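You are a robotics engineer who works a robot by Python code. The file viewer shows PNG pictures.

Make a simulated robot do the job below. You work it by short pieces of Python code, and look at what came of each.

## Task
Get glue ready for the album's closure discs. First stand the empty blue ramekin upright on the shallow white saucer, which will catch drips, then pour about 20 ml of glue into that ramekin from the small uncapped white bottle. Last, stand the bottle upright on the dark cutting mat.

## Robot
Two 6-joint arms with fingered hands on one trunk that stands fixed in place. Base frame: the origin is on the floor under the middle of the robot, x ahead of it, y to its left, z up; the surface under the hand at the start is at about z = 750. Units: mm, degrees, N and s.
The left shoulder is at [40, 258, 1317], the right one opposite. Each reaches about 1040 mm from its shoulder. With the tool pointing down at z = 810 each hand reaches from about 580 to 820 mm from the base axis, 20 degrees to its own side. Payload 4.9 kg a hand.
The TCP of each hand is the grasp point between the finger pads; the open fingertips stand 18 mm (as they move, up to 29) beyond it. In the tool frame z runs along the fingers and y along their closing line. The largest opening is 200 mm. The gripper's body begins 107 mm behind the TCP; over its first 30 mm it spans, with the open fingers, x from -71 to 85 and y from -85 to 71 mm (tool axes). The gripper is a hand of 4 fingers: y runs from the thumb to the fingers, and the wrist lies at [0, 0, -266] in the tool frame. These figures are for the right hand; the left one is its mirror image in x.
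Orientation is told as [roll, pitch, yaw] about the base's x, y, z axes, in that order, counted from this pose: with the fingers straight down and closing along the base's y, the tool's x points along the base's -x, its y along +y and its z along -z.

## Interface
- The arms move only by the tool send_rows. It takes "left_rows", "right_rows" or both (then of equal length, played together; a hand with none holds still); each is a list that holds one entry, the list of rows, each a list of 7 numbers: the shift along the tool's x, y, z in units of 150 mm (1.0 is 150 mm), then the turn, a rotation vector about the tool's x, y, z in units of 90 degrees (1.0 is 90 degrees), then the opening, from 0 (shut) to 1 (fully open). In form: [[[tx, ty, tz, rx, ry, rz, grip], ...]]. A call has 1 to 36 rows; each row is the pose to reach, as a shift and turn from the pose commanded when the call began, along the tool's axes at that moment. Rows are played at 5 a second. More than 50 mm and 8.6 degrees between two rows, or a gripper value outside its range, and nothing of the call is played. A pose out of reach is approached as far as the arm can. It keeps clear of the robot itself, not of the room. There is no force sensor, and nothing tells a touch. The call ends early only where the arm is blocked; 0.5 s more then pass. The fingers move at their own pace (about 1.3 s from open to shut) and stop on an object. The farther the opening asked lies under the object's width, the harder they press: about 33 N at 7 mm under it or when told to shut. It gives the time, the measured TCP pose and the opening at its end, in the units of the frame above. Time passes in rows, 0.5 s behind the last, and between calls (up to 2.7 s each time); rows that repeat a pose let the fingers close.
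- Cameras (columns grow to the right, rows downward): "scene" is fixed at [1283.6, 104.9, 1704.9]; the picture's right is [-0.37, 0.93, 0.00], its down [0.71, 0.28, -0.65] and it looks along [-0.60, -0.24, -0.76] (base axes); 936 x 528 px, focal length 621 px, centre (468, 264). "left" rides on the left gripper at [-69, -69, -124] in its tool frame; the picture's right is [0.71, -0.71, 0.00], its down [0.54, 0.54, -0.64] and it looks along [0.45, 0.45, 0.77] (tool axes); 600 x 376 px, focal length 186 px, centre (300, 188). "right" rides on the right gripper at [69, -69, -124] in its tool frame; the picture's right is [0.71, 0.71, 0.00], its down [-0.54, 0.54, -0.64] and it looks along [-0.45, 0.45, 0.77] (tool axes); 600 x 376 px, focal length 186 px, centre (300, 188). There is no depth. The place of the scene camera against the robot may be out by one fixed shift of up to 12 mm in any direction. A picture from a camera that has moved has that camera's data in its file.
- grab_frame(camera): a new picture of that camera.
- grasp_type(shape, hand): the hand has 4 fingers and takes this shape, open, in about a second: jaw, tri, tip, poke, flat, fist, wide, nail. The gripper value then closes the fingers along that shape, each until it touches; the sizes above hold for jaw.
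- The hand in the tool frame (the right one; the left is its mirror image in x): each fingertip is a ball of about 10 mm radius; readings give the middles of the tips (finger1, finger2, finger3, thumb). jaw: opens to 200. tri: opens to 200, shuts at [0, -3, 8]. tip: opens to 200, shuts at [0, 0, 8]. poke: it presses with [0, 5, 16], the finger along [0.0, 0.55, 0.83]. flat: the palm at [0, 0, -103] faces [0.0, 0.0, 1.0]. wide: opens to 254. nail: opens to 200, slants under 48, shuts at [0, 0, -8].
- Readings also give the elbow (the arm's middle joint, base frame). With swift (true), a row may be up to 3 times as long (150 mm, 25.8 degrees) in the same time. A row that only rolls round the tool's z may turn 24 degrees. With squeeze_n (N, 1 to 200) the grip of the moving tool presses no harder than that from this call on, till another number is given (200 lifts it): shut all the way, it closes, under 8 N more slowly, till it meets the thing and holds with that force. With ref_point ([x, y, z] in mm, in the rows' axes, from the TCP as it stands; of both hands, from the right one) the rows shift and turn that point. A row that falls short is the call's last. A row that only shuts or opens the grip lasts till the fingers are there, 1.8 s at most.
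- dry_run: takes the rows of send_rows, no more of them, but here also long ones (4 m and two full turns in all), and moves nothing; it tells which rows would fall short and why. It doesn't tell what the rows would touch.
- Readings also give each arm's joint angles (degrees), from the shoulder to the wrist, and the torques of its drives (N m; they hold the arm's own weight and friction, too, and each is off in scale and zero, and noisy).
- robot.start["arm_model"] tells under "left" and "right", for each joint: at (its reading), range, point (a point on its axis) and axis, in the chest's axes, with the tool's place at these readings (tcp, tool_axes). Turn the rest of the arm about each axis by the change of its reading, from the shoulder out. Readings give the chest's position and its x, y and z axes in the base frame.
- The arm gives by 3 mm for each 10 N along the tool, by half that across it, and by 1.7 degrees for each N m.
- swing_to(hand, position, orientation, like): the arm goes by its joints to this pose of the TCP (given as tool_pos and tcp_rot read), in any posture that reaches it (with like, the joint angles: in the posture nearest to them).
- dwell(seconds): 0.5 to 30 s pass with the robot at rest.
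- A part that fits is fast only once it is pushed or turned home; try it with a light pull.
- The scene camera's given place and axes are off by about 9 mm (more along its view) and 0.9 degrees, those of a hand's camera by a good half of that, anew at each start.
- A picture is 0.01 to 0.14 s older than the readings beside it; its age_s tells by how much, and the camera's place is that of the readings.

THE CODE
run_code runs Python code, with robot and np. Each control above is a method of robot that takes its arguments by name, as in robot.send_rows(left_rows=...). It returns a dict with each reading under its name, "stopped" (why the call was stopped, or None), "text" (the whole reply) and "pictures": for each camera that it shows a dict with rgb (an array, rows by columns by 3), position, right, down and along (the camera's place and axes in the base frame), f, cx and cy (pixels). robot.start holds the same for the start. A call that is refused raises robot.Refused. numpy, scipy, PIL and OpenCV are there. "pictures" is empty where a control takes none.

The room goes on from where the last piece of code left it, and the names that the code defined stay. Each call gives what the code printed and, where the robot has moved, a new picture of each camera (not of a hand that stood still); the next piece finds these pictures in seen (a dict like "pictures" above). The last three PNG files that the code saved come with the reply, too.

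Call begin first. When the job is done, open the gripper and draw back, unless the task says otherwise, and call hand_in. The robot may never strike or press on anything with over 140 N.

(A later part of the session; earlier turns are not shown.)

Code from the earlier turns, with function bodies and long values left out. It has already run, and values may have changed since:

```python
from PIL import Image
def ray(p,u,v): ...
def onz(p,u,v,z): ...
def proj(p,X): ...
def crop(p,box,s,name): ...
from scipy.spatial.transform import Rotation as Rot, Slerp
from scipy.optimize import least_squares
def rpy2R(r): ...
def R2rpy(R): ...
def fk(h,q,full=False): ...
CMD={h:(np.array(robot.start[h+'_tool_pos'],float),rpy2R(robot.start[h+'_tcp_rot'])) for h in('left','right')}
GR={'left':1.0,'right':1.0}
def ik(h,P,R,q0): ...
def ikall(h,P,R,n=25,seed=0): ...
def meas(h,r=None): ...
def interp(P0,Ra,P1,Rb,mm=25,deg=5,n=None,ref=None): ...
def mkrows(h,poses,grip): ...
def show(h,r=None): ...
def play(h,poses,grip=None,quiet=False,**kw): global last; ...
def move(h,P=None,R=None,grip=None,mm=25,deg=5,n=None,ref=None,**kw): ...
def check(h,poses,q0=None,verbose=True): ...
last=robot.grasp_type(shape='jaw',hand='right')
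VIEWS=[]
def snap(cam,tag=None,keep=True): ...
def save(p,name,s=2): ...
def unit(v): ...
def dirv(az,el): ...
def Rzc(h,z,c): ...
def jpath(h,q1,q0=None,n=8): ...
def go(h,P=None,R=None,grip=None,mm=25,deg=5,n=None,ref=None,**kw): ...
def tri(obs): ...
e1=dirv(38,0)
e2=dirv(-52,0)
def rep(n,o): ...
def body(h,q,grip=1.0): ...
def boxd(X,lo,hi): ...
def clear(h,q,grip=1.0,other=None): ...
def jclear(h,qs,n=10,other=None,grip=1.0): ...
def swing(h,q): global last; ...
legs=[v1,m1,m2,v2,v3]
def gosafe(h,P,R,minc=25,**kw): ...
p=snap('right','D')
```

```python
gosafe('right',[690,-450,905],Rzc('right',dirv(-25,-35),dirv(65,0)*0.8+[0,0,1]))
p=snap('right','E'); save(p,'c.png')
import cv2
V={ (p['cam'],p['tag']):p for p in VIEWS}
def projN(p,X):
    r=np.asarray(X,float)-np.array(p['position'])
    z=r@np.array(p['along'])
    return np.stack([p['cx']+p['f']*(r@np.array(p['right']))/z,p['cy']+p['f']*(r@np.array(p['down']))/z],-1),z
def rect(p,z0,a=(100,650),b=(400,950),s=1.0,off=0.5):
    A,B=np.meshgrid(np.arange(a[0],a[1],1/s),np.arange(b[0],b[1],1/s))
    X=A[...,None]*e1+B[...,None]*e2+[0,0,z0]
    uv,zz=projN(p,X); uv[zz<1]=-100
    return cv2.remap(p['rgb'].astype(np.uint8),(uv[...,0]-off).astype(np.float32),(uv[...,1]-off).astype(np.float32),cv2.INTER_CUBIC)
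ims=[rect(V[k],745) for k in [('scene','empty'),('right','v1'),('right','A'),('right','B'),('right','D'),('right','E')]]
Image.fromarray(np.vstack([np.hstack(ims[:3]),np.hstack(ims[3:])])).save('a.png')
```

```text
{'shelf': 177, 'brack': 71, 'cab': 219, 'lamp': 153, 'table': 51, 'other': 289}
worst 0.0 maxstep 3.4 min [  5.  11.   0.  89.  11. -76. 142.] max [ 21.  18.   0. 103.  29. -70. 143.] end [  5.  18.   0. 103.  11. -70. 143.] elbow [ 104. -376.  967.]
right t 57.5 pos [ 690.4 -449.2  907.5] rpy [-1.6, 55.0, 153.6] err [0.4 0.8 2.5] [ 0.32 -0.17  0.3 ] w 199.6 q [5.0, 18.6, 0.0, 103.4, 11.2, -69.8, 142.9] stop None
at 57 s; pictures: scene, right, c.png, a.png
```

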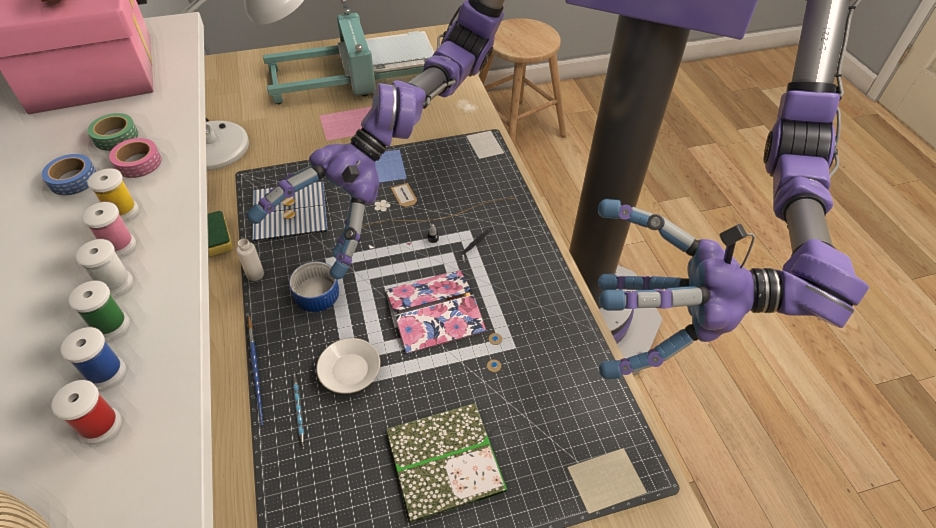

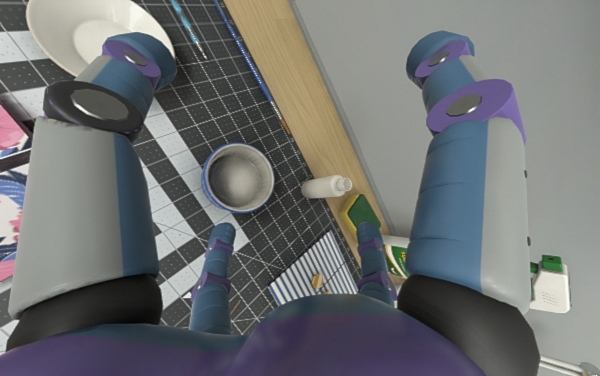

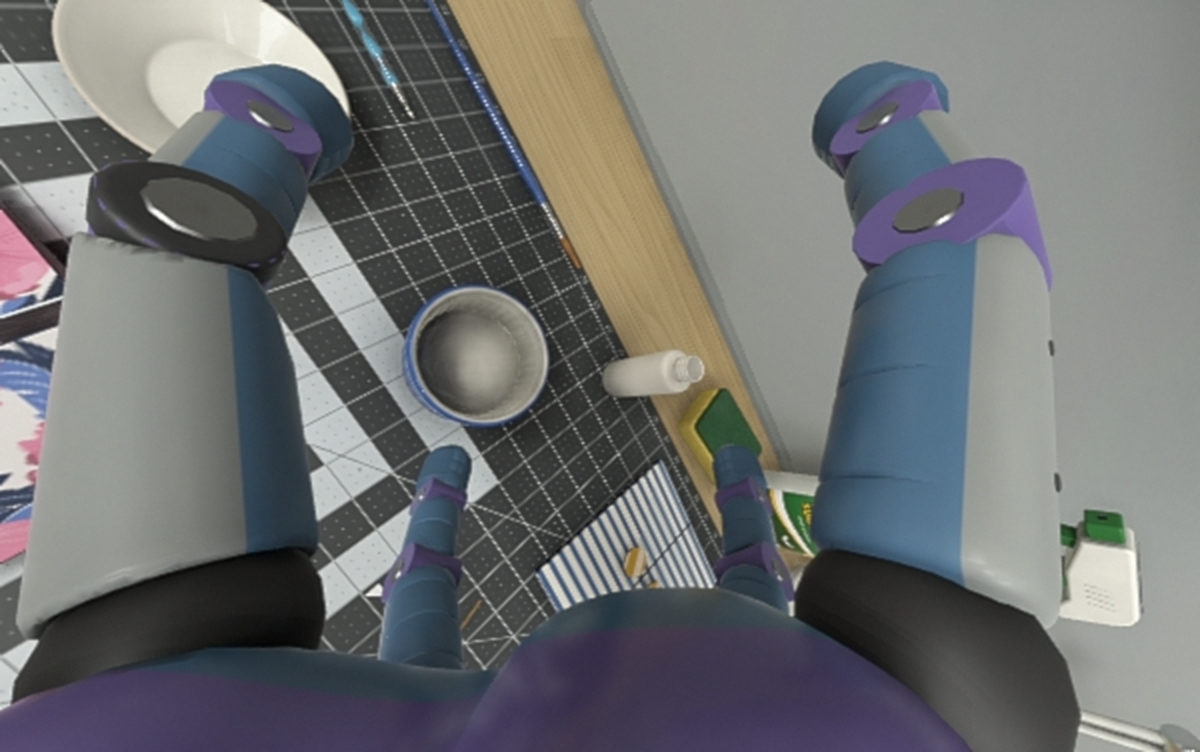

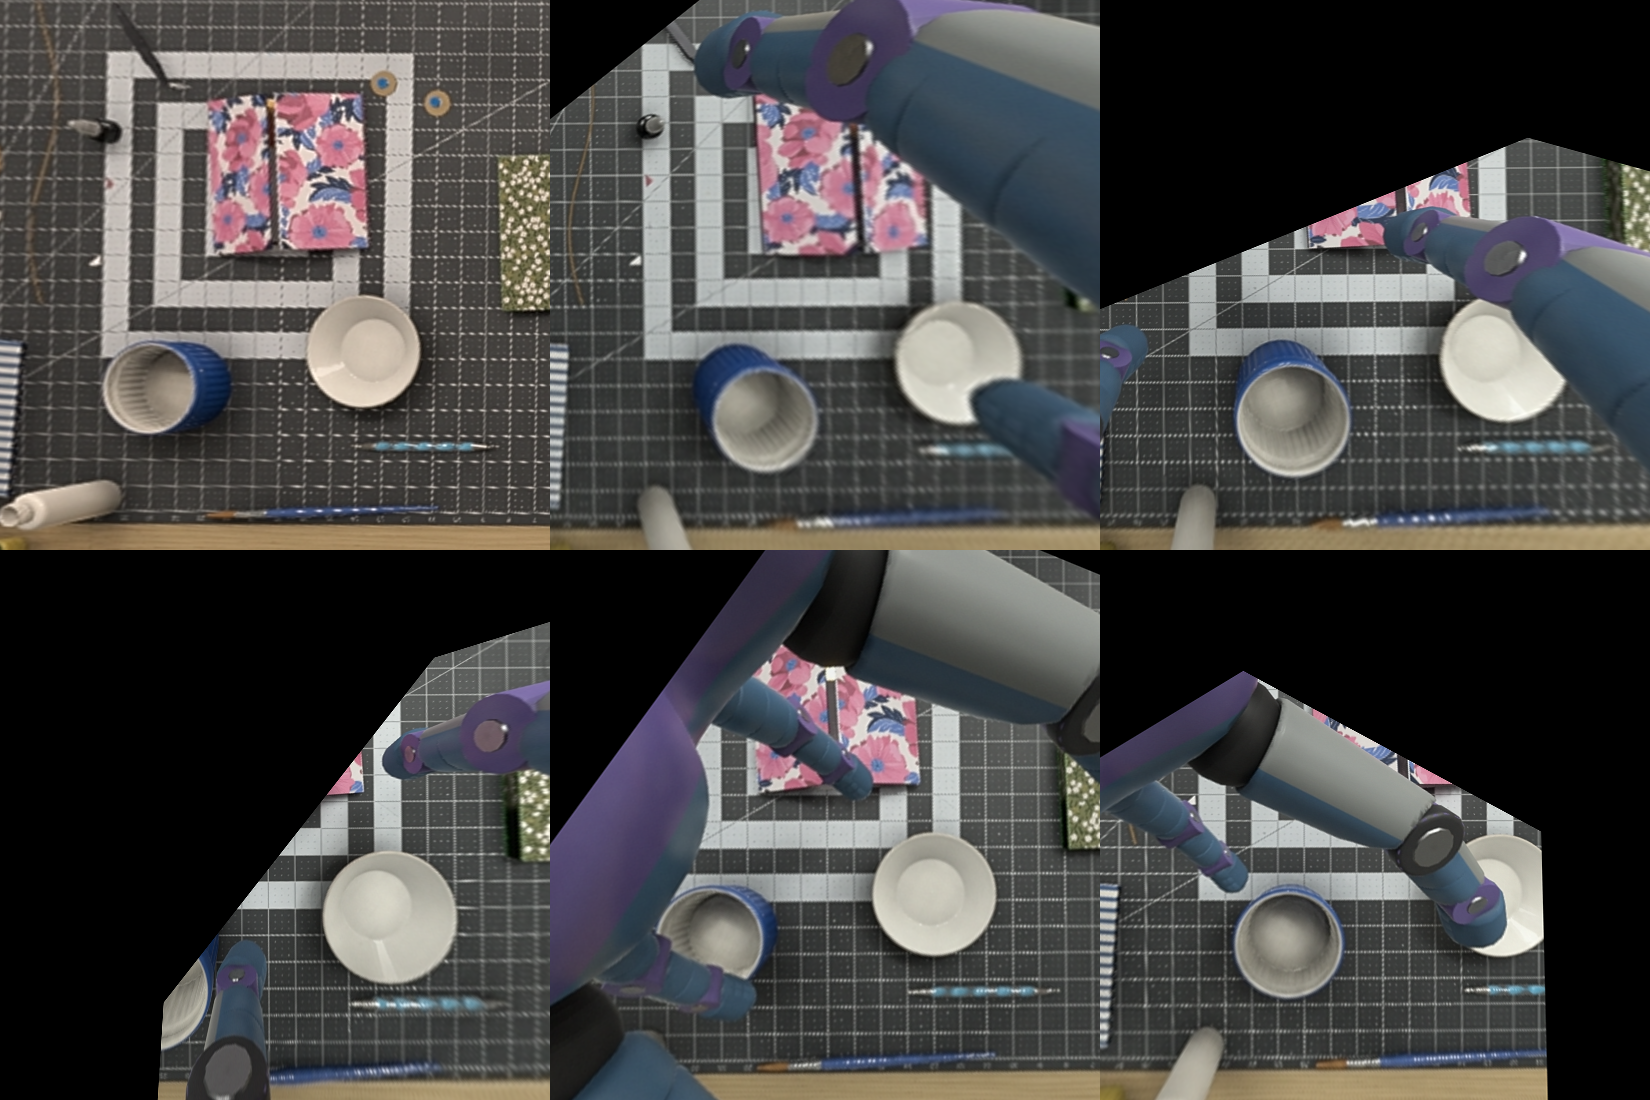

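```python
# params: mat(a0,b0,ang,g,z0), per camera (t3,r3,df,k1)
CAMS=['scene','right','left']
par=np.r_[200,757,38.0,25.4,755,np.zeros(24)]
def cal(p,par_=None):
    x=par if par_ is None else par_
    c=x[5+8*CAMS.index(p['cam']):][:8]
    Rm=np.c_[p['right'],p['down'],p['along']].astype(float)
    u,_,vt=np.linalg.svd(Rm); Rm=u@vt
    pos=np.array(p['position'])+Rm@c[:3]; Rn=Rm@Rot.from_rotvec(np.radians(c[3:6])).as_matrix()
    q=dict(p); q.update(position=pos,right=Rn[:,0],down=Rn[:,1],along=Rn[:,2],f=p['f']*(1+c[6]/100)); return q
def matX(ij,x=None):
    x=par if x is None else x
    ij=np.asarray(ij,float)
    return x[0]*e1+x[1]*e2+[0,0,x[4]]+x[3]*(ij[...,:1]*dirv(x[2],0)+ij[...,1:]*dirv(x[2]-90,0))
def synth(I,J):
    m=np.maximum(np.abs(I-6),np.abs(J+6))
    band=((m>5)&(m<6))|((m>3)&(m<4))|((m>1)&(m<2))
    d=np.minimum(np.abs(I-np.round(I)),np.abs(J-np.round(J)))*25.4
    ln=np.clip(1-d/1.0,0,1)
    return np.where(band,190-40*ln,65+100*ln).astype(np.float32)
handmask={}
for c in ('right','left'):
    st=np.array([p['rgb'].astype(float).mean(2) for p in VIEWS if p['cam']==c])
    handmask[c]=None
poly=np.array([[0,376],[0,340],[10,315],[35,120],[40,80],[75,75],[100,35],[140,28],[180,50],[178,75],[150,120],[140,145],[163,270],[165,320],[188,320],[190,285],[208,222],[238,218],[236,325],[270,298],[320,290],[356,292],[354,220],[382,220],[398,280],[405,255],[425,130],[402,70],[410,35],[445,28],[476,42],[492,76],[520,85],[530,140],[534,305],[545,376]])
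m=np.ones((376,600),np.uint8); cv2.fillPoly(m,[poly],0); handmask['right']=cv2.erode(m,np.ones((7,7),np.uint8))
polyL=np.array([[55,376],[62,330],[68,300],[66,150],[78,110],[100,103],[117,60],[150,48],[186,70],[184,100],[160,150],[180,275],[190,290],[216,222],[240,224],[236,295],[300,325],[352,318],[352,222],[376,222],[388,275],[416,145],[397,80],[402,55],[432,48],[462,62],[490,115],[500,145],[502,345],[535,376]])
m=np.ones((376,600),np.uint8); cv2.fillPoly(m,[polyL],0); handmask['left']=cv2.erode(m,np.ones((7,7),np.uint8))
def detect(p,srch=8,thr=0.65,half=0.5,mask=True):
    q=cal(p); s=50; I,J=np.meshgrid(np.arange(-8*s,24*s)/s,np.arange(-16*s,7*s)/s)
    uv,zz=projN(q,matX(np.stack([I,J],-1))); uv[zz<1]=-100
    mx,my=(uv[...,0]-.5).astype(np.float32),(uv[...,1]-.5).astype(np.float32)
    g=cv2.remap(p['rgb'].astype(np.float32).mean(2),mx,my,cv2.INTER_CUBIC)
    mk=handmask[p['cam']] if (p['cam']!='scene' and mask) else np.ones(p['rgb'].shape[:2],np.uint8)
    ok=cv2.remap(mk,mx,my,cv2.INTER_NEAREST)
    T=cv2.GaussianBlur(synth(I,J),(0,0),1.5); h=int(half*s); w=int(srch*s/25.4); out=[]
    for i in range(-7,23):
        for j in range(-15,6):
            cx,cy=(i+8)*s,(j+16)*s
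            if not ok[cy-h:cy+h+1,cx-h:cx+h+1].all(): continue
            J2=np.array([uv[cy,cx+5]-uv[cy,cx-5],uv[cy+5,cx]-uv[cy-5,cx]])*s/10
            if np.linalg.svd(J2)[1][1]<7: continue
            r=cv2.matchTemplate(g[cy-h-w:cy+h+w+1,cx-h-w:cx+h+w+1],T[cy-h:cy+h+1,cx-h:cx+h+1],cv2.TM_CCOEFF_NORMED)
            y,x=np.unravel_index(r.argmax(),r.shape)
            if r[y,x]<thr or min(x,y)==0 or max(x,y)==2*w: continue
            cxx=r[y,x-1]-2*r[y,x]+r[y,x+1]; cyy=r[y-1,x]-2*r[y,x]+r[y+1,x]
            if max(cxx,cyy)>-0.003: continue
            dx=x-w+.5*(r[y,x-1]-r[y,x+1])/cxx; dy=y-w+.5*(r[y-1,x]-r[y+1,x])/cyy
            out.append([i,j,*projN(q,matX([i+dx/s,j+dy/s]))[0]])
    return np.array(out).reshape(-1,4)
keys=[('scene','empty')]+[('right',t) for t in('start','v1','v2','A','B','C','D','E')]+[('left',t) for t in('L1','L3','start')]
def ba(obs):
    def f(x):
        rs=[(projN(cal(V[k],x),matX(o[:,:2],x))[0]-o[:,2:]).ravel() for k,o in obs.items() if len(o)]
        pr=np.r_[x[5:13]/[9,9,9,.9,.9,.9,1,1],x[13:21]/[4,4,4,.5,.5,.5,1,1],x[21:29]/[4,4,4,.5,.5,.5,1,1]]
        return np.r_[np.concatenate(rs),pr]
    return least_squares(f,par,loss='soft_l1',f_scale=0.5).x
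for it in range(3):
    obs={k:detect(V[k],srch=(10,6,4)[it]) for k in keys}
    par=ba(obs); print(par)
for k,o in obs.items():
    if len(o):
        r_=projN(cal(V[k]),matX(o[:,:2]))[0]-o[:,2:]; print(k,len(o),np.median(r_,0),np.median(np.abs(r_),0))
```

```text
[197.41 753.99  38.17  25.54 750.58  30.69 -31.23  65.28  -1.62  -1.14   1.    -5.73   0.     4.94   2.52   6.99   0.34  -0.17   0.15  -0.02   0.
   1.28  -1.75  -1.02   0.1    0.16   0.21  -0.19   0.  ]
[197.53 753.89  38.17  25.45 751.19  30.97 -30.94  73.19  -1.61  -1.2    1.08  -6.11  -0.     5.5    2.61   7.37   0.3   -0.24   0.16   0.     0.
   3.06  -2.51  -1.59   0.24   0.06   0.33  -0.15   0.  ]
[197.52 753.89  38.17  25.45 751.19  30.17 -30.83  69.9   -1.6   -1.15   1.05  -5.84  -0.     5.49   2.59   7.39   0.3   -0.23   0.16  -0.02   0.
   3.07  -2.55  -1.64   0.24   0.06   0.33  -0.13   0.  ]
('scene', 'empty') 128 [-0.08  0.02] [0.33 0.54]
('right', 'start') 59 [ 0.12 -0.18] [0.14 0.19]
('right', 'v1') 96 [0.08 0.08] [0.17 0.1 ]
('right', 'v2') 29 [-0.2   0.13] [0.2  0.18]
('right', 'A') 71 [-0.2  -0.05] [0.21 0.14]
('right', 'B') 48 [-0.01 -0.01] [0.16 0.16]
('right', 'C') 63 [ 0.27 -0.23] [0.27 0.23]
('right', 'D') 114 [-0.03  0.13] [0.08 0.14]
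('right', 'E') 54 [ 0.03 -0.07] [0.06 0.09]
('left', 'L1') 11 [0.04 0.39] [0.07 0.39]
('left', 'L3') 55 [-0.02 -0.09] [0.12 0.1 ]
('left', 'start') 9 [0.04 0.07] [0.19 0.14]
at 57 s; pictures: none, as the robot has not moved
```

```python
par[5:13]=0
k=('scene','empty')
o=detect(V[k],srch=12,half=1.2,thr=0.7); o=o[(o[:,0]>-2)&(o[:,0]<14)&(o[:,1]<2)&(o[:,1]>-14)]; print(len(o))
obs[k]=o; par=ba(obs); print(par[:13])
for it in range(2):
    obs={k:detect(V[k],srch=4) for k in keys}
    par=ba(obs); print(par)
for k,o in obs.items():
    if len(o):
        r_=projN(cal(V[k]),matX(o[:,:2]))[0]-o[:,2:]; print(k,len(o),np.median(r_,0),np.median(np.abs(r_),0))
ims=[rect(cal(V[k]),par[4]) for k in [('scene','empty'),('right','v1'),('right','A'),('right','B'),('right','D'),('right','E')]]
Image.fromarray(np.vstack([np.hstack(ims[:3]),np.hstack(ims[3:])])).save('a.png')
```

```text
Traceback (most recent call last):
  File "code20", line 4, in <module>
    o=detect(V[k],srch=12,half=1.2,thr=0.7); o=o[(o[:,0]>-2)&(o[:,0]<14)&(o[:,1]<2)&(o[:,1]>-14)]; print(len(o))
  File "code19", line 44, in detect
    r=cv2.matchTemplate(g[cy-h-w:cy+h+w+1,cx-h-w:cx+h+w+1],T[cy-h:cy+h+1,cx-h:cx+h+1],cv2.TM_CCOEFF_NORMED)
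cv2.error: OpenCV(4.12.0) /io/opencv/modules/imgproc/src/templmatch.cpp:587: error: (-215:Assertion failed) corr.rows <= img.rows + templ.rows - 1 && corr.cols <= img.cols + templ.cols - 1 in function 'crossCorr'
at 57 s; pictures: none, as the robot has not moved
```

```python
k=('scene','empty')
cs=[(0,0,103,358),(0,-12,107,52),(12,-12,413,53),(2,-2,155,306),(2,-10,158,102),(1,-1,129,332)]
obs[k]=np.array([[i,j,*projN(V[k],(100+a)*e1+(400+b)*e2+[0,0,745])[0]] for i,j,a,b in cs])
par=ba(obs); print(par[:13])
for it in range(2):
    obs={k:detect(V[k],srch=4) for k in keys}
    par=ba(obs); print(par)
for k,o in obs.items():
    if len(o):
        r_=projN(cal(V[k]),matX(o[:,:2]))[0]-o[:,2:]; print(k,len(o),np.median(r_,0),np.median(np.abs(r_),0))
ims=[rect(cal(V[k]),par[4]) for k in [('scene','empty'),('right','v1'),('right','A'),('right','B'),('right','D'),('right','E')]]
Image.fromarray(np.vstack([np.hstack(ims[:3]),np.hstack(ims[3:])])).save('a.png')
```

```text
[197.52 753.88  38.17  25.45 751.21  -0.17  -3.23   1.64   0.41   0.04  -0.65   0.25   0.  ]
[197.52 753.88  38.17  25.45 751.2   -7.5   -8.95   0.74   0.15   0.37  -0.97   0.05   0.     5.48   2.58   7.38   0.3   -0.23   0.16  -0.01  -0.
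   3.09  -2.53  -1.63   0.24   0.06   0.33  -0.14   0.  ]
[197.52 753.88  38.17  25.45 751.2   -7.52  -8.97   0.74   0.14   0.37  -0.97   0.05  -0.     5.48   2.58   7.38   0.3   -0.23   0.16  -0.01   0.
   3.09  -2.53  -1.63   0.24   0.06   0.33  -0.14   0.  ]
('scene', 'empty') 327 [ 0. -0.] [0.04 0.07]
('right', 'start') 59 [ 0.12 -0.18] [0.14 0.19]
('right', 'v1') 96 [0.08 0.07] [0.17 0.1 ]
('right', 'v2') 29 [-0.2   0.13] [0.2  0.18]
('right', 'A') 71 [-0.2  -0.05] [0.21 0.14]
('right', 'B') 48 [-0.   -0.01] [0.15 0.16]
('right', 'C') 63 [ 0.27 -0.23] [0.27 0.23]
('right', 'D') 114 [-0.03  0.13] [0.08 0.14]
('right', 'E') 54 [ 0.04 -0.07] [0.07 0.09]
('left', 'L1') 11 [0.04 0.39] [0.07 0.39]
('left', 'L3') 55 [-0.02 -0.08] [0.12 0.1 ]
('left', 'start') 9 [0.04 0.07] [0.19 0.14]
at 57 s; pictures: a.png
```

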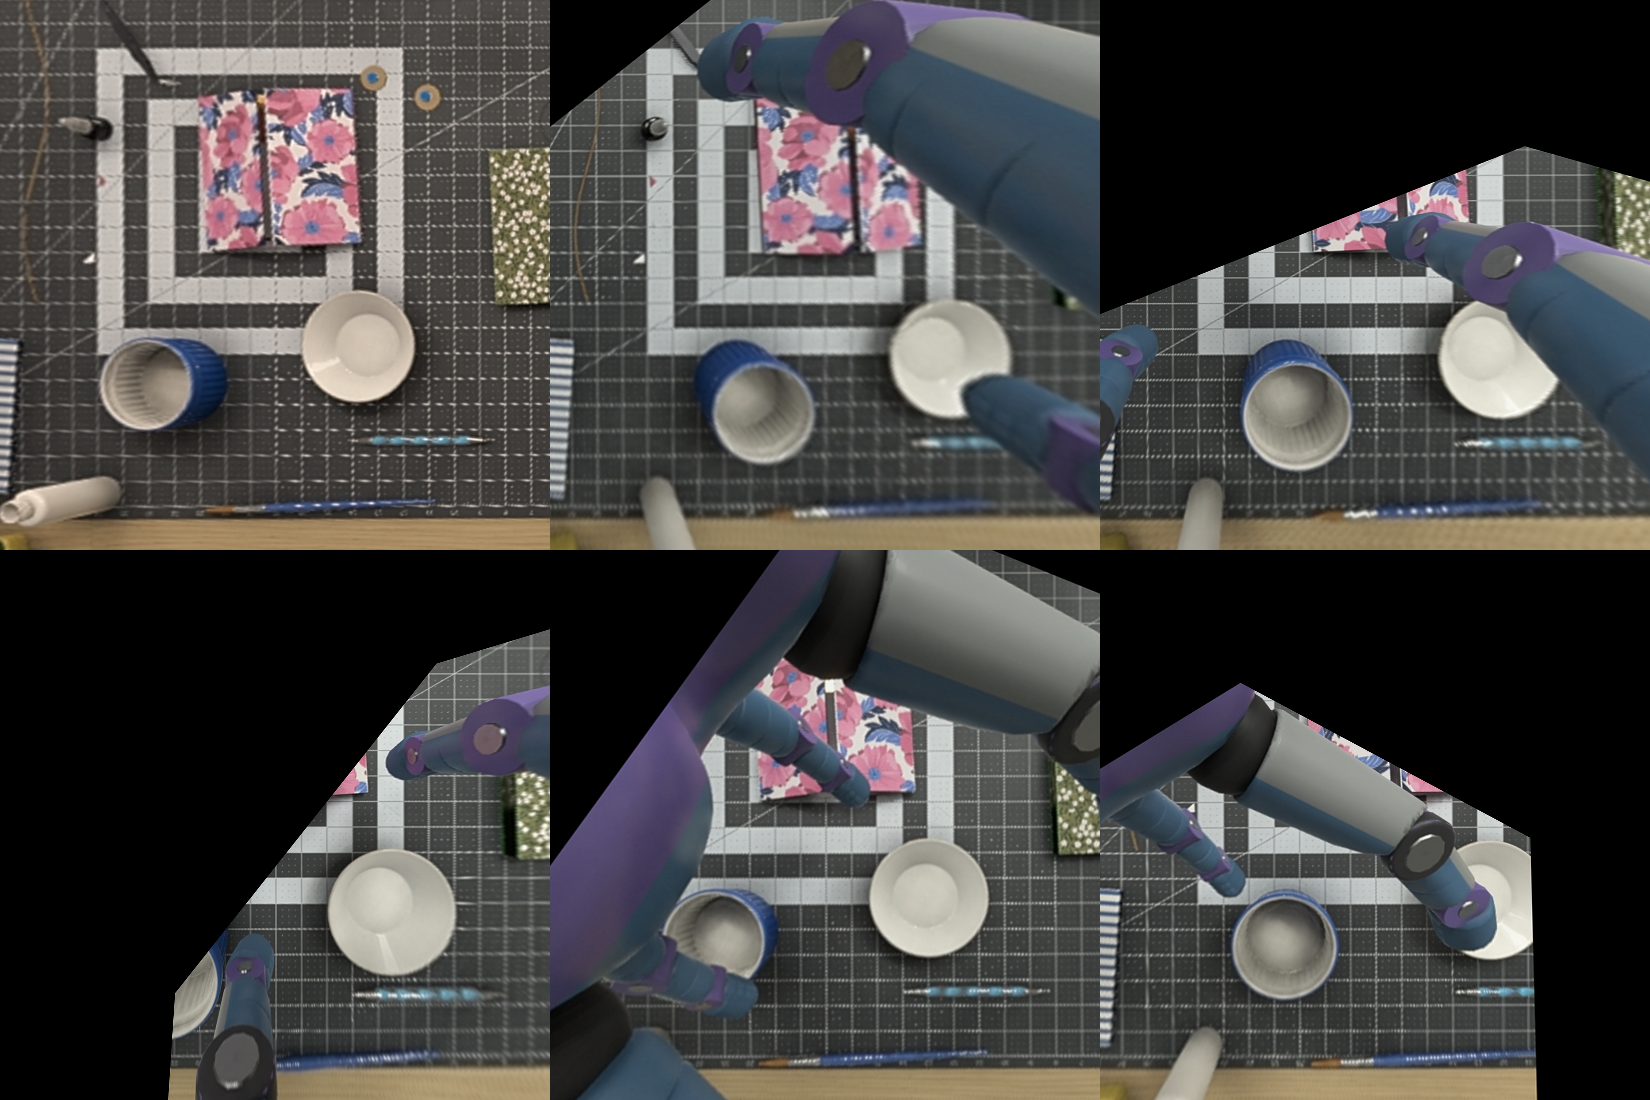

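```python
from scipy.ndimage import map_coordinates, gaussian_filter
def refine(p,o=None,mask=True):
    q=cal(p); o=detect(p,srch=4,mask=mask) if o is None else o
    if len(o)<6: return q
    Rm=np.c_[q['right'],q['down'],q['along']]
    def mk(x):
        Rn=Rm@Rot.from_rotvec(np.radians(x[3:])).as_matrix(); r_=dict(q); r_.update(position=q['position']+x[:3],right=Rn[:,0],down=Rn[:,1],along=Rn[:,2]); return r_
    s=least_squares(lambda x:np.r_[((projN(mk(x),matX(o[:,:2]))[0]-o[:,2:])/0.2).ravel(),x[:3]/0.7,x[3:]/0.15],np.zeros(6),loss='soft_l1')
    return mk(s.x)
W={k:refine(V[k],obs[k]) for k in keys}
def circ(c,n=72,t=None):
    t=np.linspace(0,2*np.pi,n,endpoint=False) if t is None else t
    return np.c_[c[0]+c[3]*np.cos(t),c[1]+c[3]*np.sin(t),np.full(len(t),c[2])]
def edgepts(p,c,sign,w=2.0,chan=None,mask=True,thr=6,sel=None):
    g=p['rgb'].astype(float); g=g.mean(2) if chan is None else g@np.array(chan,float)
    t=np.linspace(0,2*np.pi,72,endpoint=False)
    uv=projN(p,circ(c,t=t))[0]; tg=projN(p,circ(c,t=t+.01))[0]-uv
    nr=np.c_[tg[:,1],-tg[:,0]]; nr/=np.linalg.norm(nr,axis=1)[:,None]
    ctr=projN(p,c[:3])[0]; nr*=np.sign(((uv-ctr)*nr).sum(1))[:,None]
    s=np.arange(-w,w+.01,.1); out=[]
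    for k in range(72):
        if sel is not None and not sel(p,c,t[k]): continue
        u,v=uv[k]
        if not(3<u<g.shape[1]-3 and 3<v<g.shape[0]-3): continue
        if mask and p['cam']!='scene' and not handmask[p['cam']][int(v),int(u)]: continue
        pts=uv[k]+s[:,None]*nr[k]
        f=lambda d: map_coordinates(g,[pts[:,1]-.5+d*nr[k,1],pts[:,0]-.5+d*nr[k,0]],order=1)
        d=f(.5)-f(-.5); d=np.abs(d) if sign==0 else d*sign
        d=gaussian_filter(d,3); i=d.argmax()
        if d[i]>thr and 0<i<len(s)-1: out.append(pts[i])
    return np.array(out).reshape(-1,2)
def cres(p,c,pts):
    d=np.array(p['along'])+np.outer((pts[:,0]-p['cx'])/p['f'],p['right'])+np.outer((pts[:,1]-p['cy'])/p['f'],p['down'])
    X=p['position']+d*((c[2]-p['position'][2])/d[:,2])[:,None]
    t=np.arctan2(X[:,1]-c[1],X[:,0]-c[0]); uv=projN(p,circ(c,t=t))[0]; tg=projN(p,circ(c,t=t+.01))[0]-uv
    nr=np.c_[tg[:,1],-tg[:,0]]; nr/=np.linalg.norm(nr,axis=1)[:,None]
    return ((pts-uv)*nr).sum(1)
def fitc(ps,c,sign,ws=(3,2,1.5),free=(0,1,2,3),**kw):
    c=np.array(c,float); free=list(free)
    for w in ws:
        E=[(p,edgepts(p,c,sign,w,**kw)) for p in ps]; E=[(p,e) for p,e in E if len(e)]
        def f(x):
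            cc=c.copy(); cc[free]=x; return np.concatenate([cres(p,cc,e) for p,e in E])
        s=least_squares(f,c[free],loss='soft_l1',f_scale=.3); c[free]=s.x
    print(c,'n',[len(e) for p,e in E],'mad',np.median(np.abs(s.fun)).round(2)); return c
def overlay(p,cs,ctr,half=60,size=500):
    u,v=projN(p,ctr)[0]; hp=np.abs(projN(p,circ([*ctr,half]))[0]-[u,v]).max()
    s=size/(2*hp); M=np.array([[s,0,size/2-s*(u-.5)-.5],[0,s,size/2-s*(v-.5)-.5]])
    im=cv2.warpAffine(p['rgb'].astype(np.uint8),M,(size,size),flags=cv2.INTER_CUBIC)
    for c,col in zip(cs,[(255,0,0),(0,255,0),(255,255,0),(0,255,255),(255,0,255)]*3):
        for a in (projN(p,circ(c,48))[0]-[u,v])*s+size/2: cv2.circle(im,(int(a[0]),int(a[1])),1,col,-1)
    return im
def sheet(ims,name,n=3):
    while len(ims)%n: ims=ims+[np.zeros_like(ims[0])]
    Image.fromarray(np.vstack([np.hstack(ims[i:i+n]) for i in range(0,len(ims),n)])).save(name)
Wr=lambda *t:[W['right',x] for x in t]
Sc=W['scene','empty']
c0=475*e1+752*e2
sau=fitc(Wr('v2','A','B','C','D','E')+[Sc],[c0[0],c0[1],773,55],-1,ws=(4,2,1.5),thr=15)
saui=fitc(Wr('v2','A','B','C','D')+[Sc],[sau[0],sau[1],756,31],0,ws=(2.5,1.5),thr=2)
c0=284*e1+783*e2
ram=fitc(Wr('v1','v2','A','C','D','E')+[Sc],[c0[0],c0[1],800,43],-1,ws=(3,2,1.5),thr=15,chan=[1,0,0])
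sheet([overlay(p,[sau,saui],sau[:3],65) for p in Wr('v2','B','C','D','A')+[Sc]],'a.png')
sheet([overlay(p,[ram,[ram[0],ram[1],751.2,43]],[ram[0],ram[1],780],65) for p in Wr('v2','A','C','D','E')+[Sc]],'b.png')
```

```text
[ 831.43 -295.88  775.36   54.63] n [72, 40, 71, 72, 64, 17, 65] mad 0.2
[ 831.28 -295.66  759.92   31.12] n [67, 45, 66, 70, 71, 69] mad 0.16
[ 706.01 -439.32  798.36   43.21] n [71, 70, 71, 53, 29, 72, 64] mad 0.2
at 57 s; pictures: a.png, b.png
```

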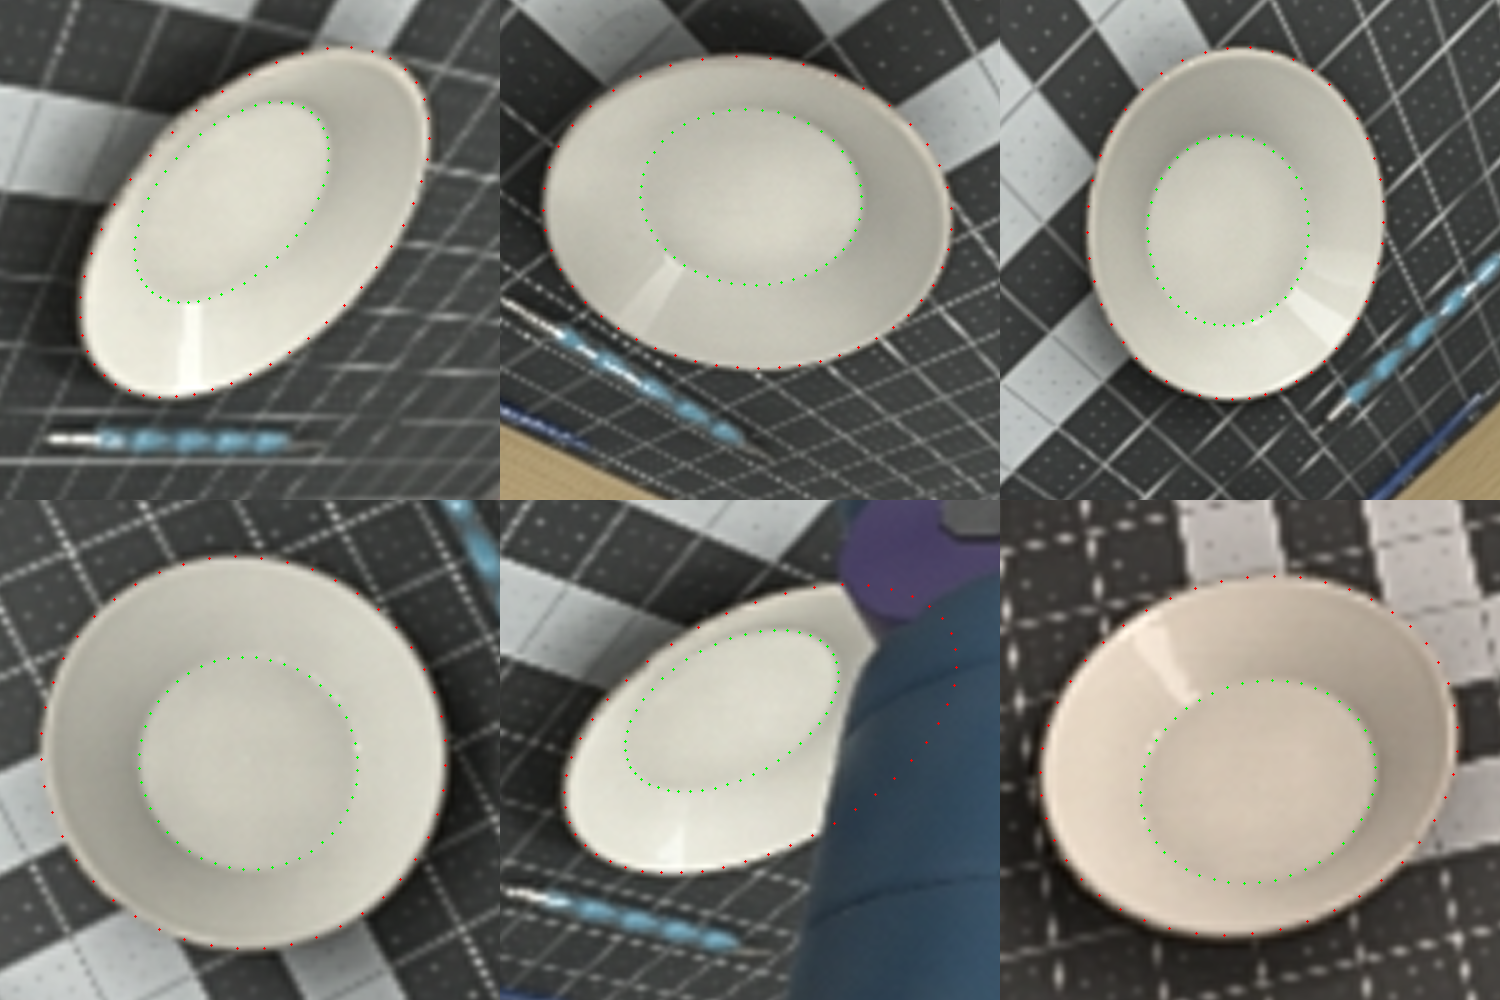

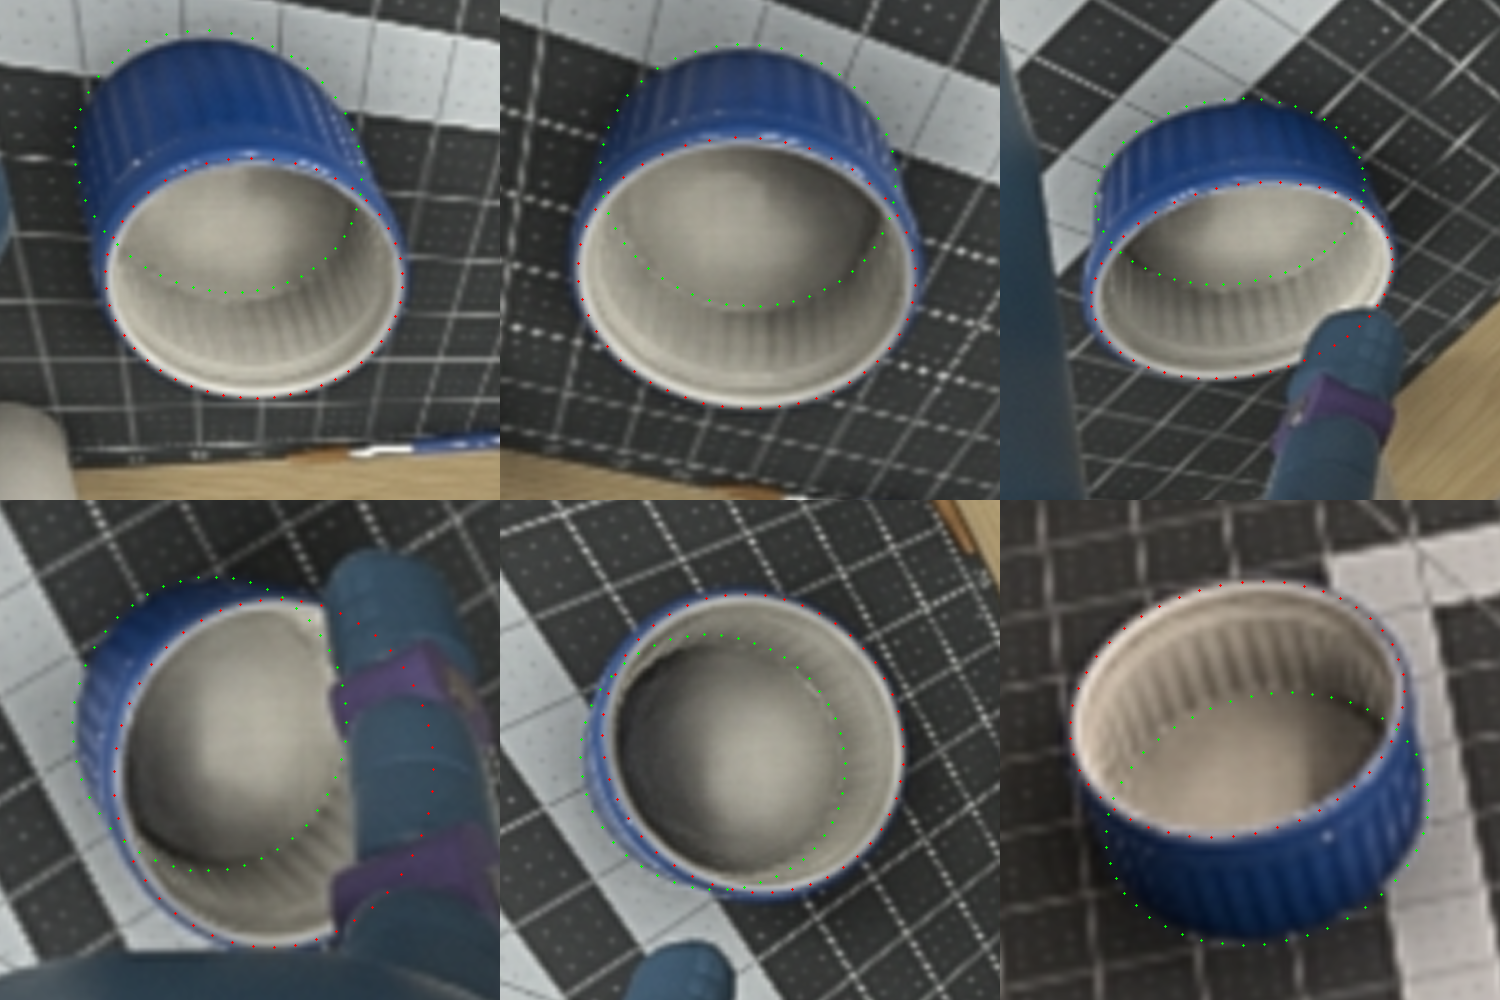

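```python
def vis_in(rim,margin=2.0):
    def sel(p,c,t):
        X=circ(c,t=np.array([t]))[0]; o=p['position']; Y=o+(X-o)*(rim[2]-o[2])/(X[2]-o[2])
        return np.hypot(Y[0]-rim[0],Y[1]-rim[1])<rim[3]-margin
    return sel
def near(p,c,t):
    d=p['position'][:2]-c[:2]; return (d@[np.cos(t),np.sin(t)])>c[3]+0.25*np.linalg.norm(d)
base=fitc(Wr('v1','v2','A','C','D')+[Sc],[ram[0],ram[1],752,41],0,ws=(2.5,1.5),free=(2,3),chan=[-1,0,1],sel=near)
def unwrap(p,cx,cy,prof,s=10):
    # sample picture on a surface of revolution
    t=np.radians(np.arange(0,360,.5)); X=np.stack([cx+np.outer(prof[:,0],np.cos(t)),cy+np.outer(prof[:,0],np.sin(t)),np.outer(prof[:,1],np.ones_like(t))],-1)
    uv=projN(p,X)[0]
    return cv2.remap(p['rgb'].astype(np.uint8),(uv[...,0]-.5).astype(np.float32),(uv[...,1]-.5).astype(np.float32),cv2.INTER_CUBIC)
for st in ([757,37],[755,39],[759,36]):
    fl=fitc(Wr('v1','v2','A','C','D','E')+[Sc],[ram[0],ram[1],*st],0,ws=(2.5,1.5,1.5),free=(2,3),thr=3,sel=vis_in(ram,5))
sheet([overlay(p,[fl,base],[ram[0],ram[1],780],65) for p in Wr('v2','A','C','D','E')+[Sc]],'b.png')
X,res=tri([(Sc,243.8,243),(W['right','E'],346.5,185),(W['right','A'],200,221),(W['right','v1'],245.3,223.5),(W['left','L1'],309.8,150.5)]); print(X,res)
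bt=X
sheet([overlay(p,[[bt[0],bt[1],bt[2],9],[bt[0],bt[1],751.2,17],[bt[0],bt[1],825,17]],[bt[0],bt[1],800],70) for p in Wr('v2','A','v1','start','E')+[Sc]],'a.png')
```

```text
[ 706.01 -439.32  754.03   42.36] n [26, 25, 23, 26, 22, 29] mad 0.12
[ 706.01 -439.32  759.5    38.59] n [18, 24, 26, 25, 11, 35, 20] mad 0.27
[ 706.01 -439.32  759.53   38.57] n [18, 24, 26, 23, 12, 32, 19] mad 0.29
[ 706.01 -439.32  759.56   38.56] n [18, 24, 26, 24, 11, 35, 20] mad 0.27
[ 711.61 -576.2   845.46] [array([-0.3,  0.3]), array([-0.2, -0.6]), array([0.5, 0.8]), array([-0.,  0.]), array([0.6, 0.1])]
at 57 s; pictures: b.png, a.png
```

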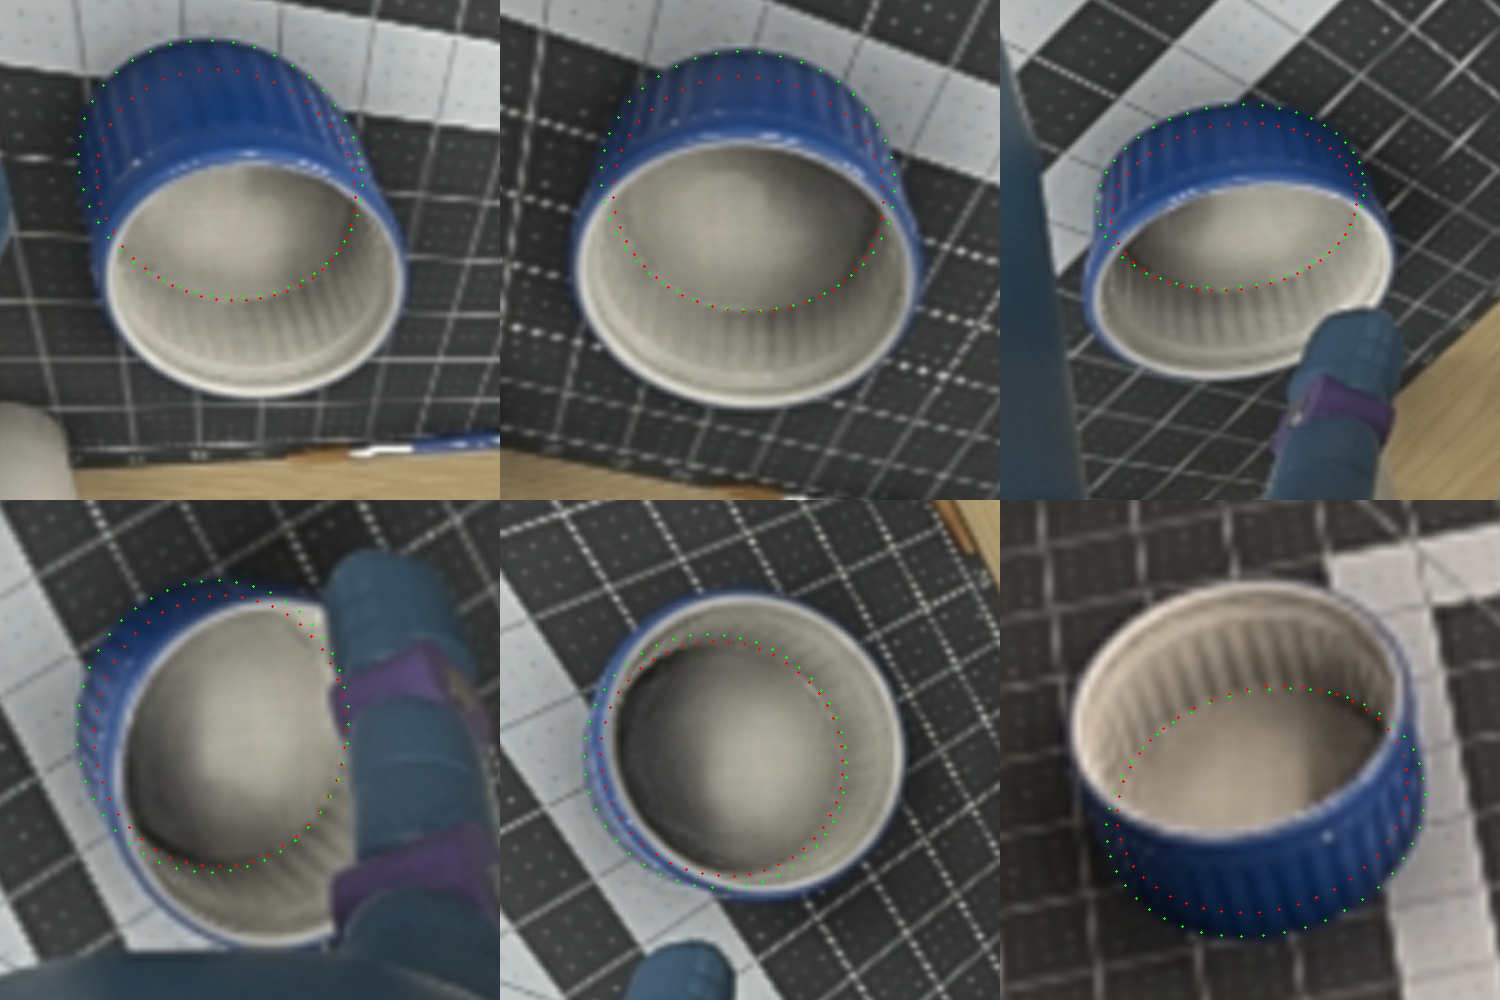

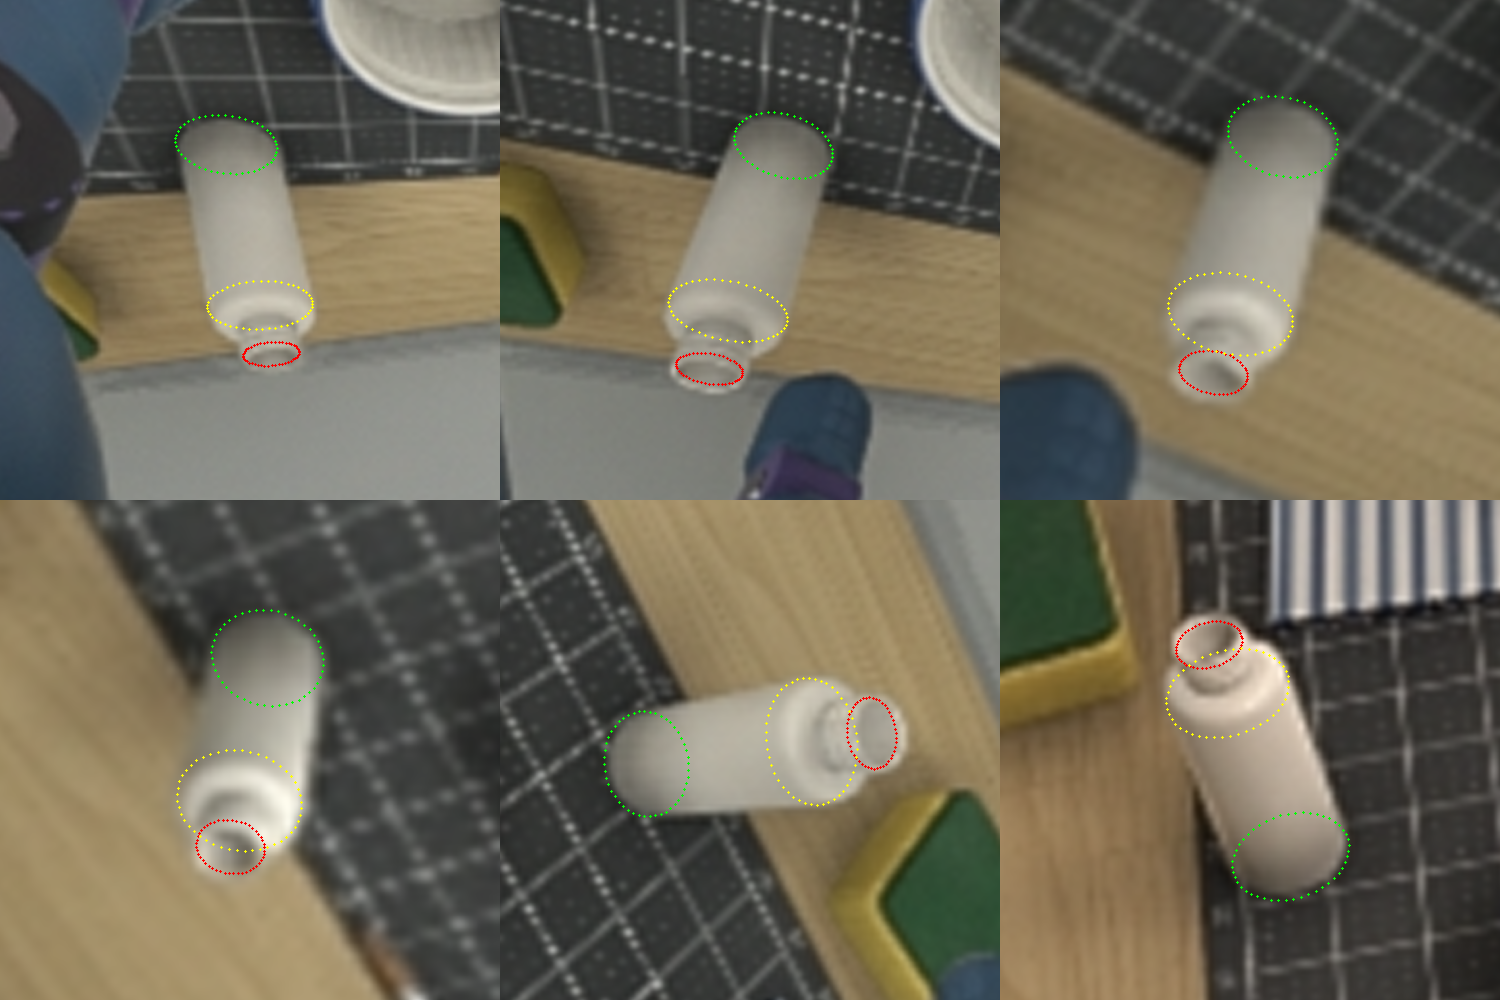

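```python
Z0=par[4]
Rg=Rzc('right',dirv(-3,-75.5),dirv(177,0))
Cg=np.array([ram[0],ram[1],Z0+33.5]); Pg=Cg-8*Rg[:,2]
Pp=Pg+np.array([sau[0]-ram[0],sau[1]-ram[1],14])
q,e=ik('right',Pg,Rg,[35,17,0,70,50,-115,0]); print(q,e,clear('right',q,.7))
q,e=ik('right',Pp-[0,0,4],Rg,[45,3,0,40,40,-100,0]); print(q,e,clear('right',q,.7))
gosafe('right',[690,-410,910],Rzc('right',dirv(-10,-60),dirv(90,0)))
gosafe('right',Pg+[0,0,90],Rg,grip=0.7)
print(last['right_fingertips'])
```

```text
[  29.66   18.6     0.     67.3    48.33 -100.52  -18.09] 4.214795584240954e-13 {'shelf': 143, 'brack': 75, 'cab': 151, 'lamp': 118, 'table': 11}
[ 58.29   2.61   0.    23.5   23.84 -79.58 -21.76] 4.92030624955044e-13 {'shelf': 151, 'brack': 97, 'cab': 249, 'lamp': 237, 'table': 21}
{'shelf': 130, 'brack': 73, 'cab': 173, 'lamp': 115, 'table': 52, 'other': 318}
worst 0.0 maxstep 5.1 min [   5.   19.    0.   96.   14. -104.   80.] max [ 19.  24.   0. 103.  48. -71. 138.] end [  19.   21.    0.   96.   48. -104.   80.] elbow [ 186. -391.  999.]
right t 60.8 pos [ 689.6 -409.8  911.5] rpy [25.0, 17.2, -132.2] err [-0.4  0.2  1.5] [-0.05 -0.02  0.26] w 199.6 q [19.4, 20.9, 0.0, 96.3, 48.2, -103.8, 79.9] stop None
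{'shelf': 65, 'brack': 62, 'cab': 96, 'lamp': 95, 'table': 98, 'other': 322}
worst 0.0 maxstep 5.1 min [  20.   21.    0.   76.   49. -116.   -8.] max [  32.   23.    0.   96.   59. -104.   75.] end [  32.   21.    0.   76.   58. -116.   -8.] elbow [ 254. -390. 1039.]
right t 64.8 pos [ 703.2 -440.2  881. ] rpy [10.2, -10.1, -49.1] err [-0.81 -0.99 -1.45] [-0.03  0.19 -0.2 ] w 138.8 q [32.4, 20.7, 0.0, 76.0, 57.7, -116.4, -8.1] stop None
[[80.2, -0.1, 7.3], [0.1, 79.7, 8.4], [-78.3, 0.4, 8.4], [0.0, -80.5, 7.3]]
at 65 s; pictures: scene, right
```

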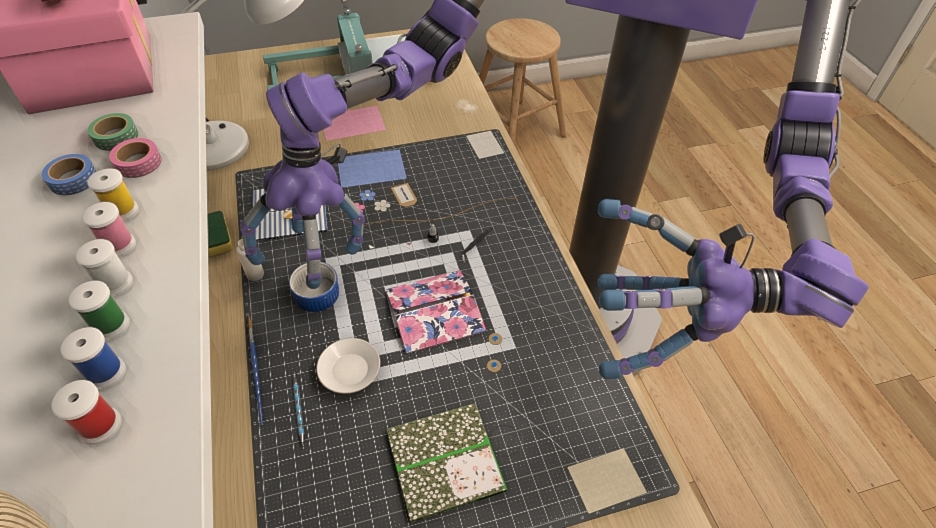

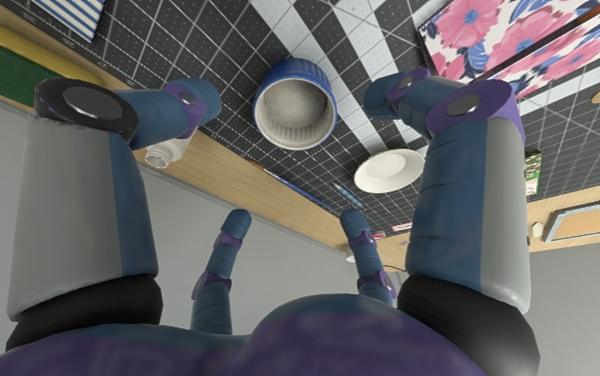

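```python
snap('right','F')
d=robot.dry_run(right_rows=[mkrows('right',[(Pg,Rg),(Pg+[0,0,60],Rg),(Pp+[0,0,40],Rg),(Pp-[0,0,5],Rg)],0.7)]); print(d['text'])
def fine(h,P,R,tol=0.7,n=2,**kw):
    for i in range(n):
        Pm,Rm=meas(h); e=P-Pm; rv=Rot.from_matrix(R@Rm.T).as_rotvec()
        if np.linalg.norm(e)<tol and np.degrees(np.linalg.norm(rv))<0.3: break
        Pc,Rc=CMD[h]; play(h,[(Pc+e*0.8,Rot.from_rotvec(rv*0.7).as_matrix()@Rc)]*2,quiet=True,**kw)
    Pm,Rm=meas(h); print('fine',Pm,Pm-P,np.degrees(Rot.from_matrix(Rm@R.T).as_rotvec()))
go('right',Pg+[0,0,25],Rg,mm=12)
go('right',Pg,Rg,mm=5)
fine('right',Pg,Rg)
p=snap('right','G'); save(p,'a.png')
```

```text
every row is in reach
right fingertips at the last pose, as now bent (base frame): [[780.0, -237.0, 780.0], [888.0, -243.0, 808.0], [883.0, -355.0, 808.0], [774.0, -350.0, 780.0]]
worst 0.0 maxstep 2.2 min [  30.   19.    0.   70.   51. -114.  -15.] max [  32.   21.    0.   75.   57. -105.  -10.] end [  30.   19.    0.   70.   51. -105.  -15.] elbow [ 245. -381. 1029.]
right t 66.4 pos [ 704.4 -438.5  817.7] rpy [10.1, -10.1, -49.2] err [0.39 0.71 0.25] [-0.1   0.26 -0.32] w 138.8 q [30.3, 19.1, 0.0, 70.0, 50.6, -105.2, -15.1] stop None
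worst 0.0 maxstep 1.2 min [  30.   19.    0.   67.   48. -104.  -18.] max [  30.   19.    0.   70.   50. -101.  -16.] end [  30.   19.    0.   67.   48. -101.  -18.] elbow [ 244. -377. 1026.]
right t 67.7 pos [ 703.1 -439.5  793.5] rpy [10.1, -10.2, -49.2] err [-0.91 -0.29  1.05] [-0.17  0.19 -0.32] w 138.8 q [29.7, 18.6, 0.0, 67.4, 48.3, -100.9, -17.6] stop None
fine [ 704.  -439.3  793.7] [-0.01 -0.09  1.25] [-0.11  0.12  0.3 ]
at 69 s; pictures: scene, right, a.png
```

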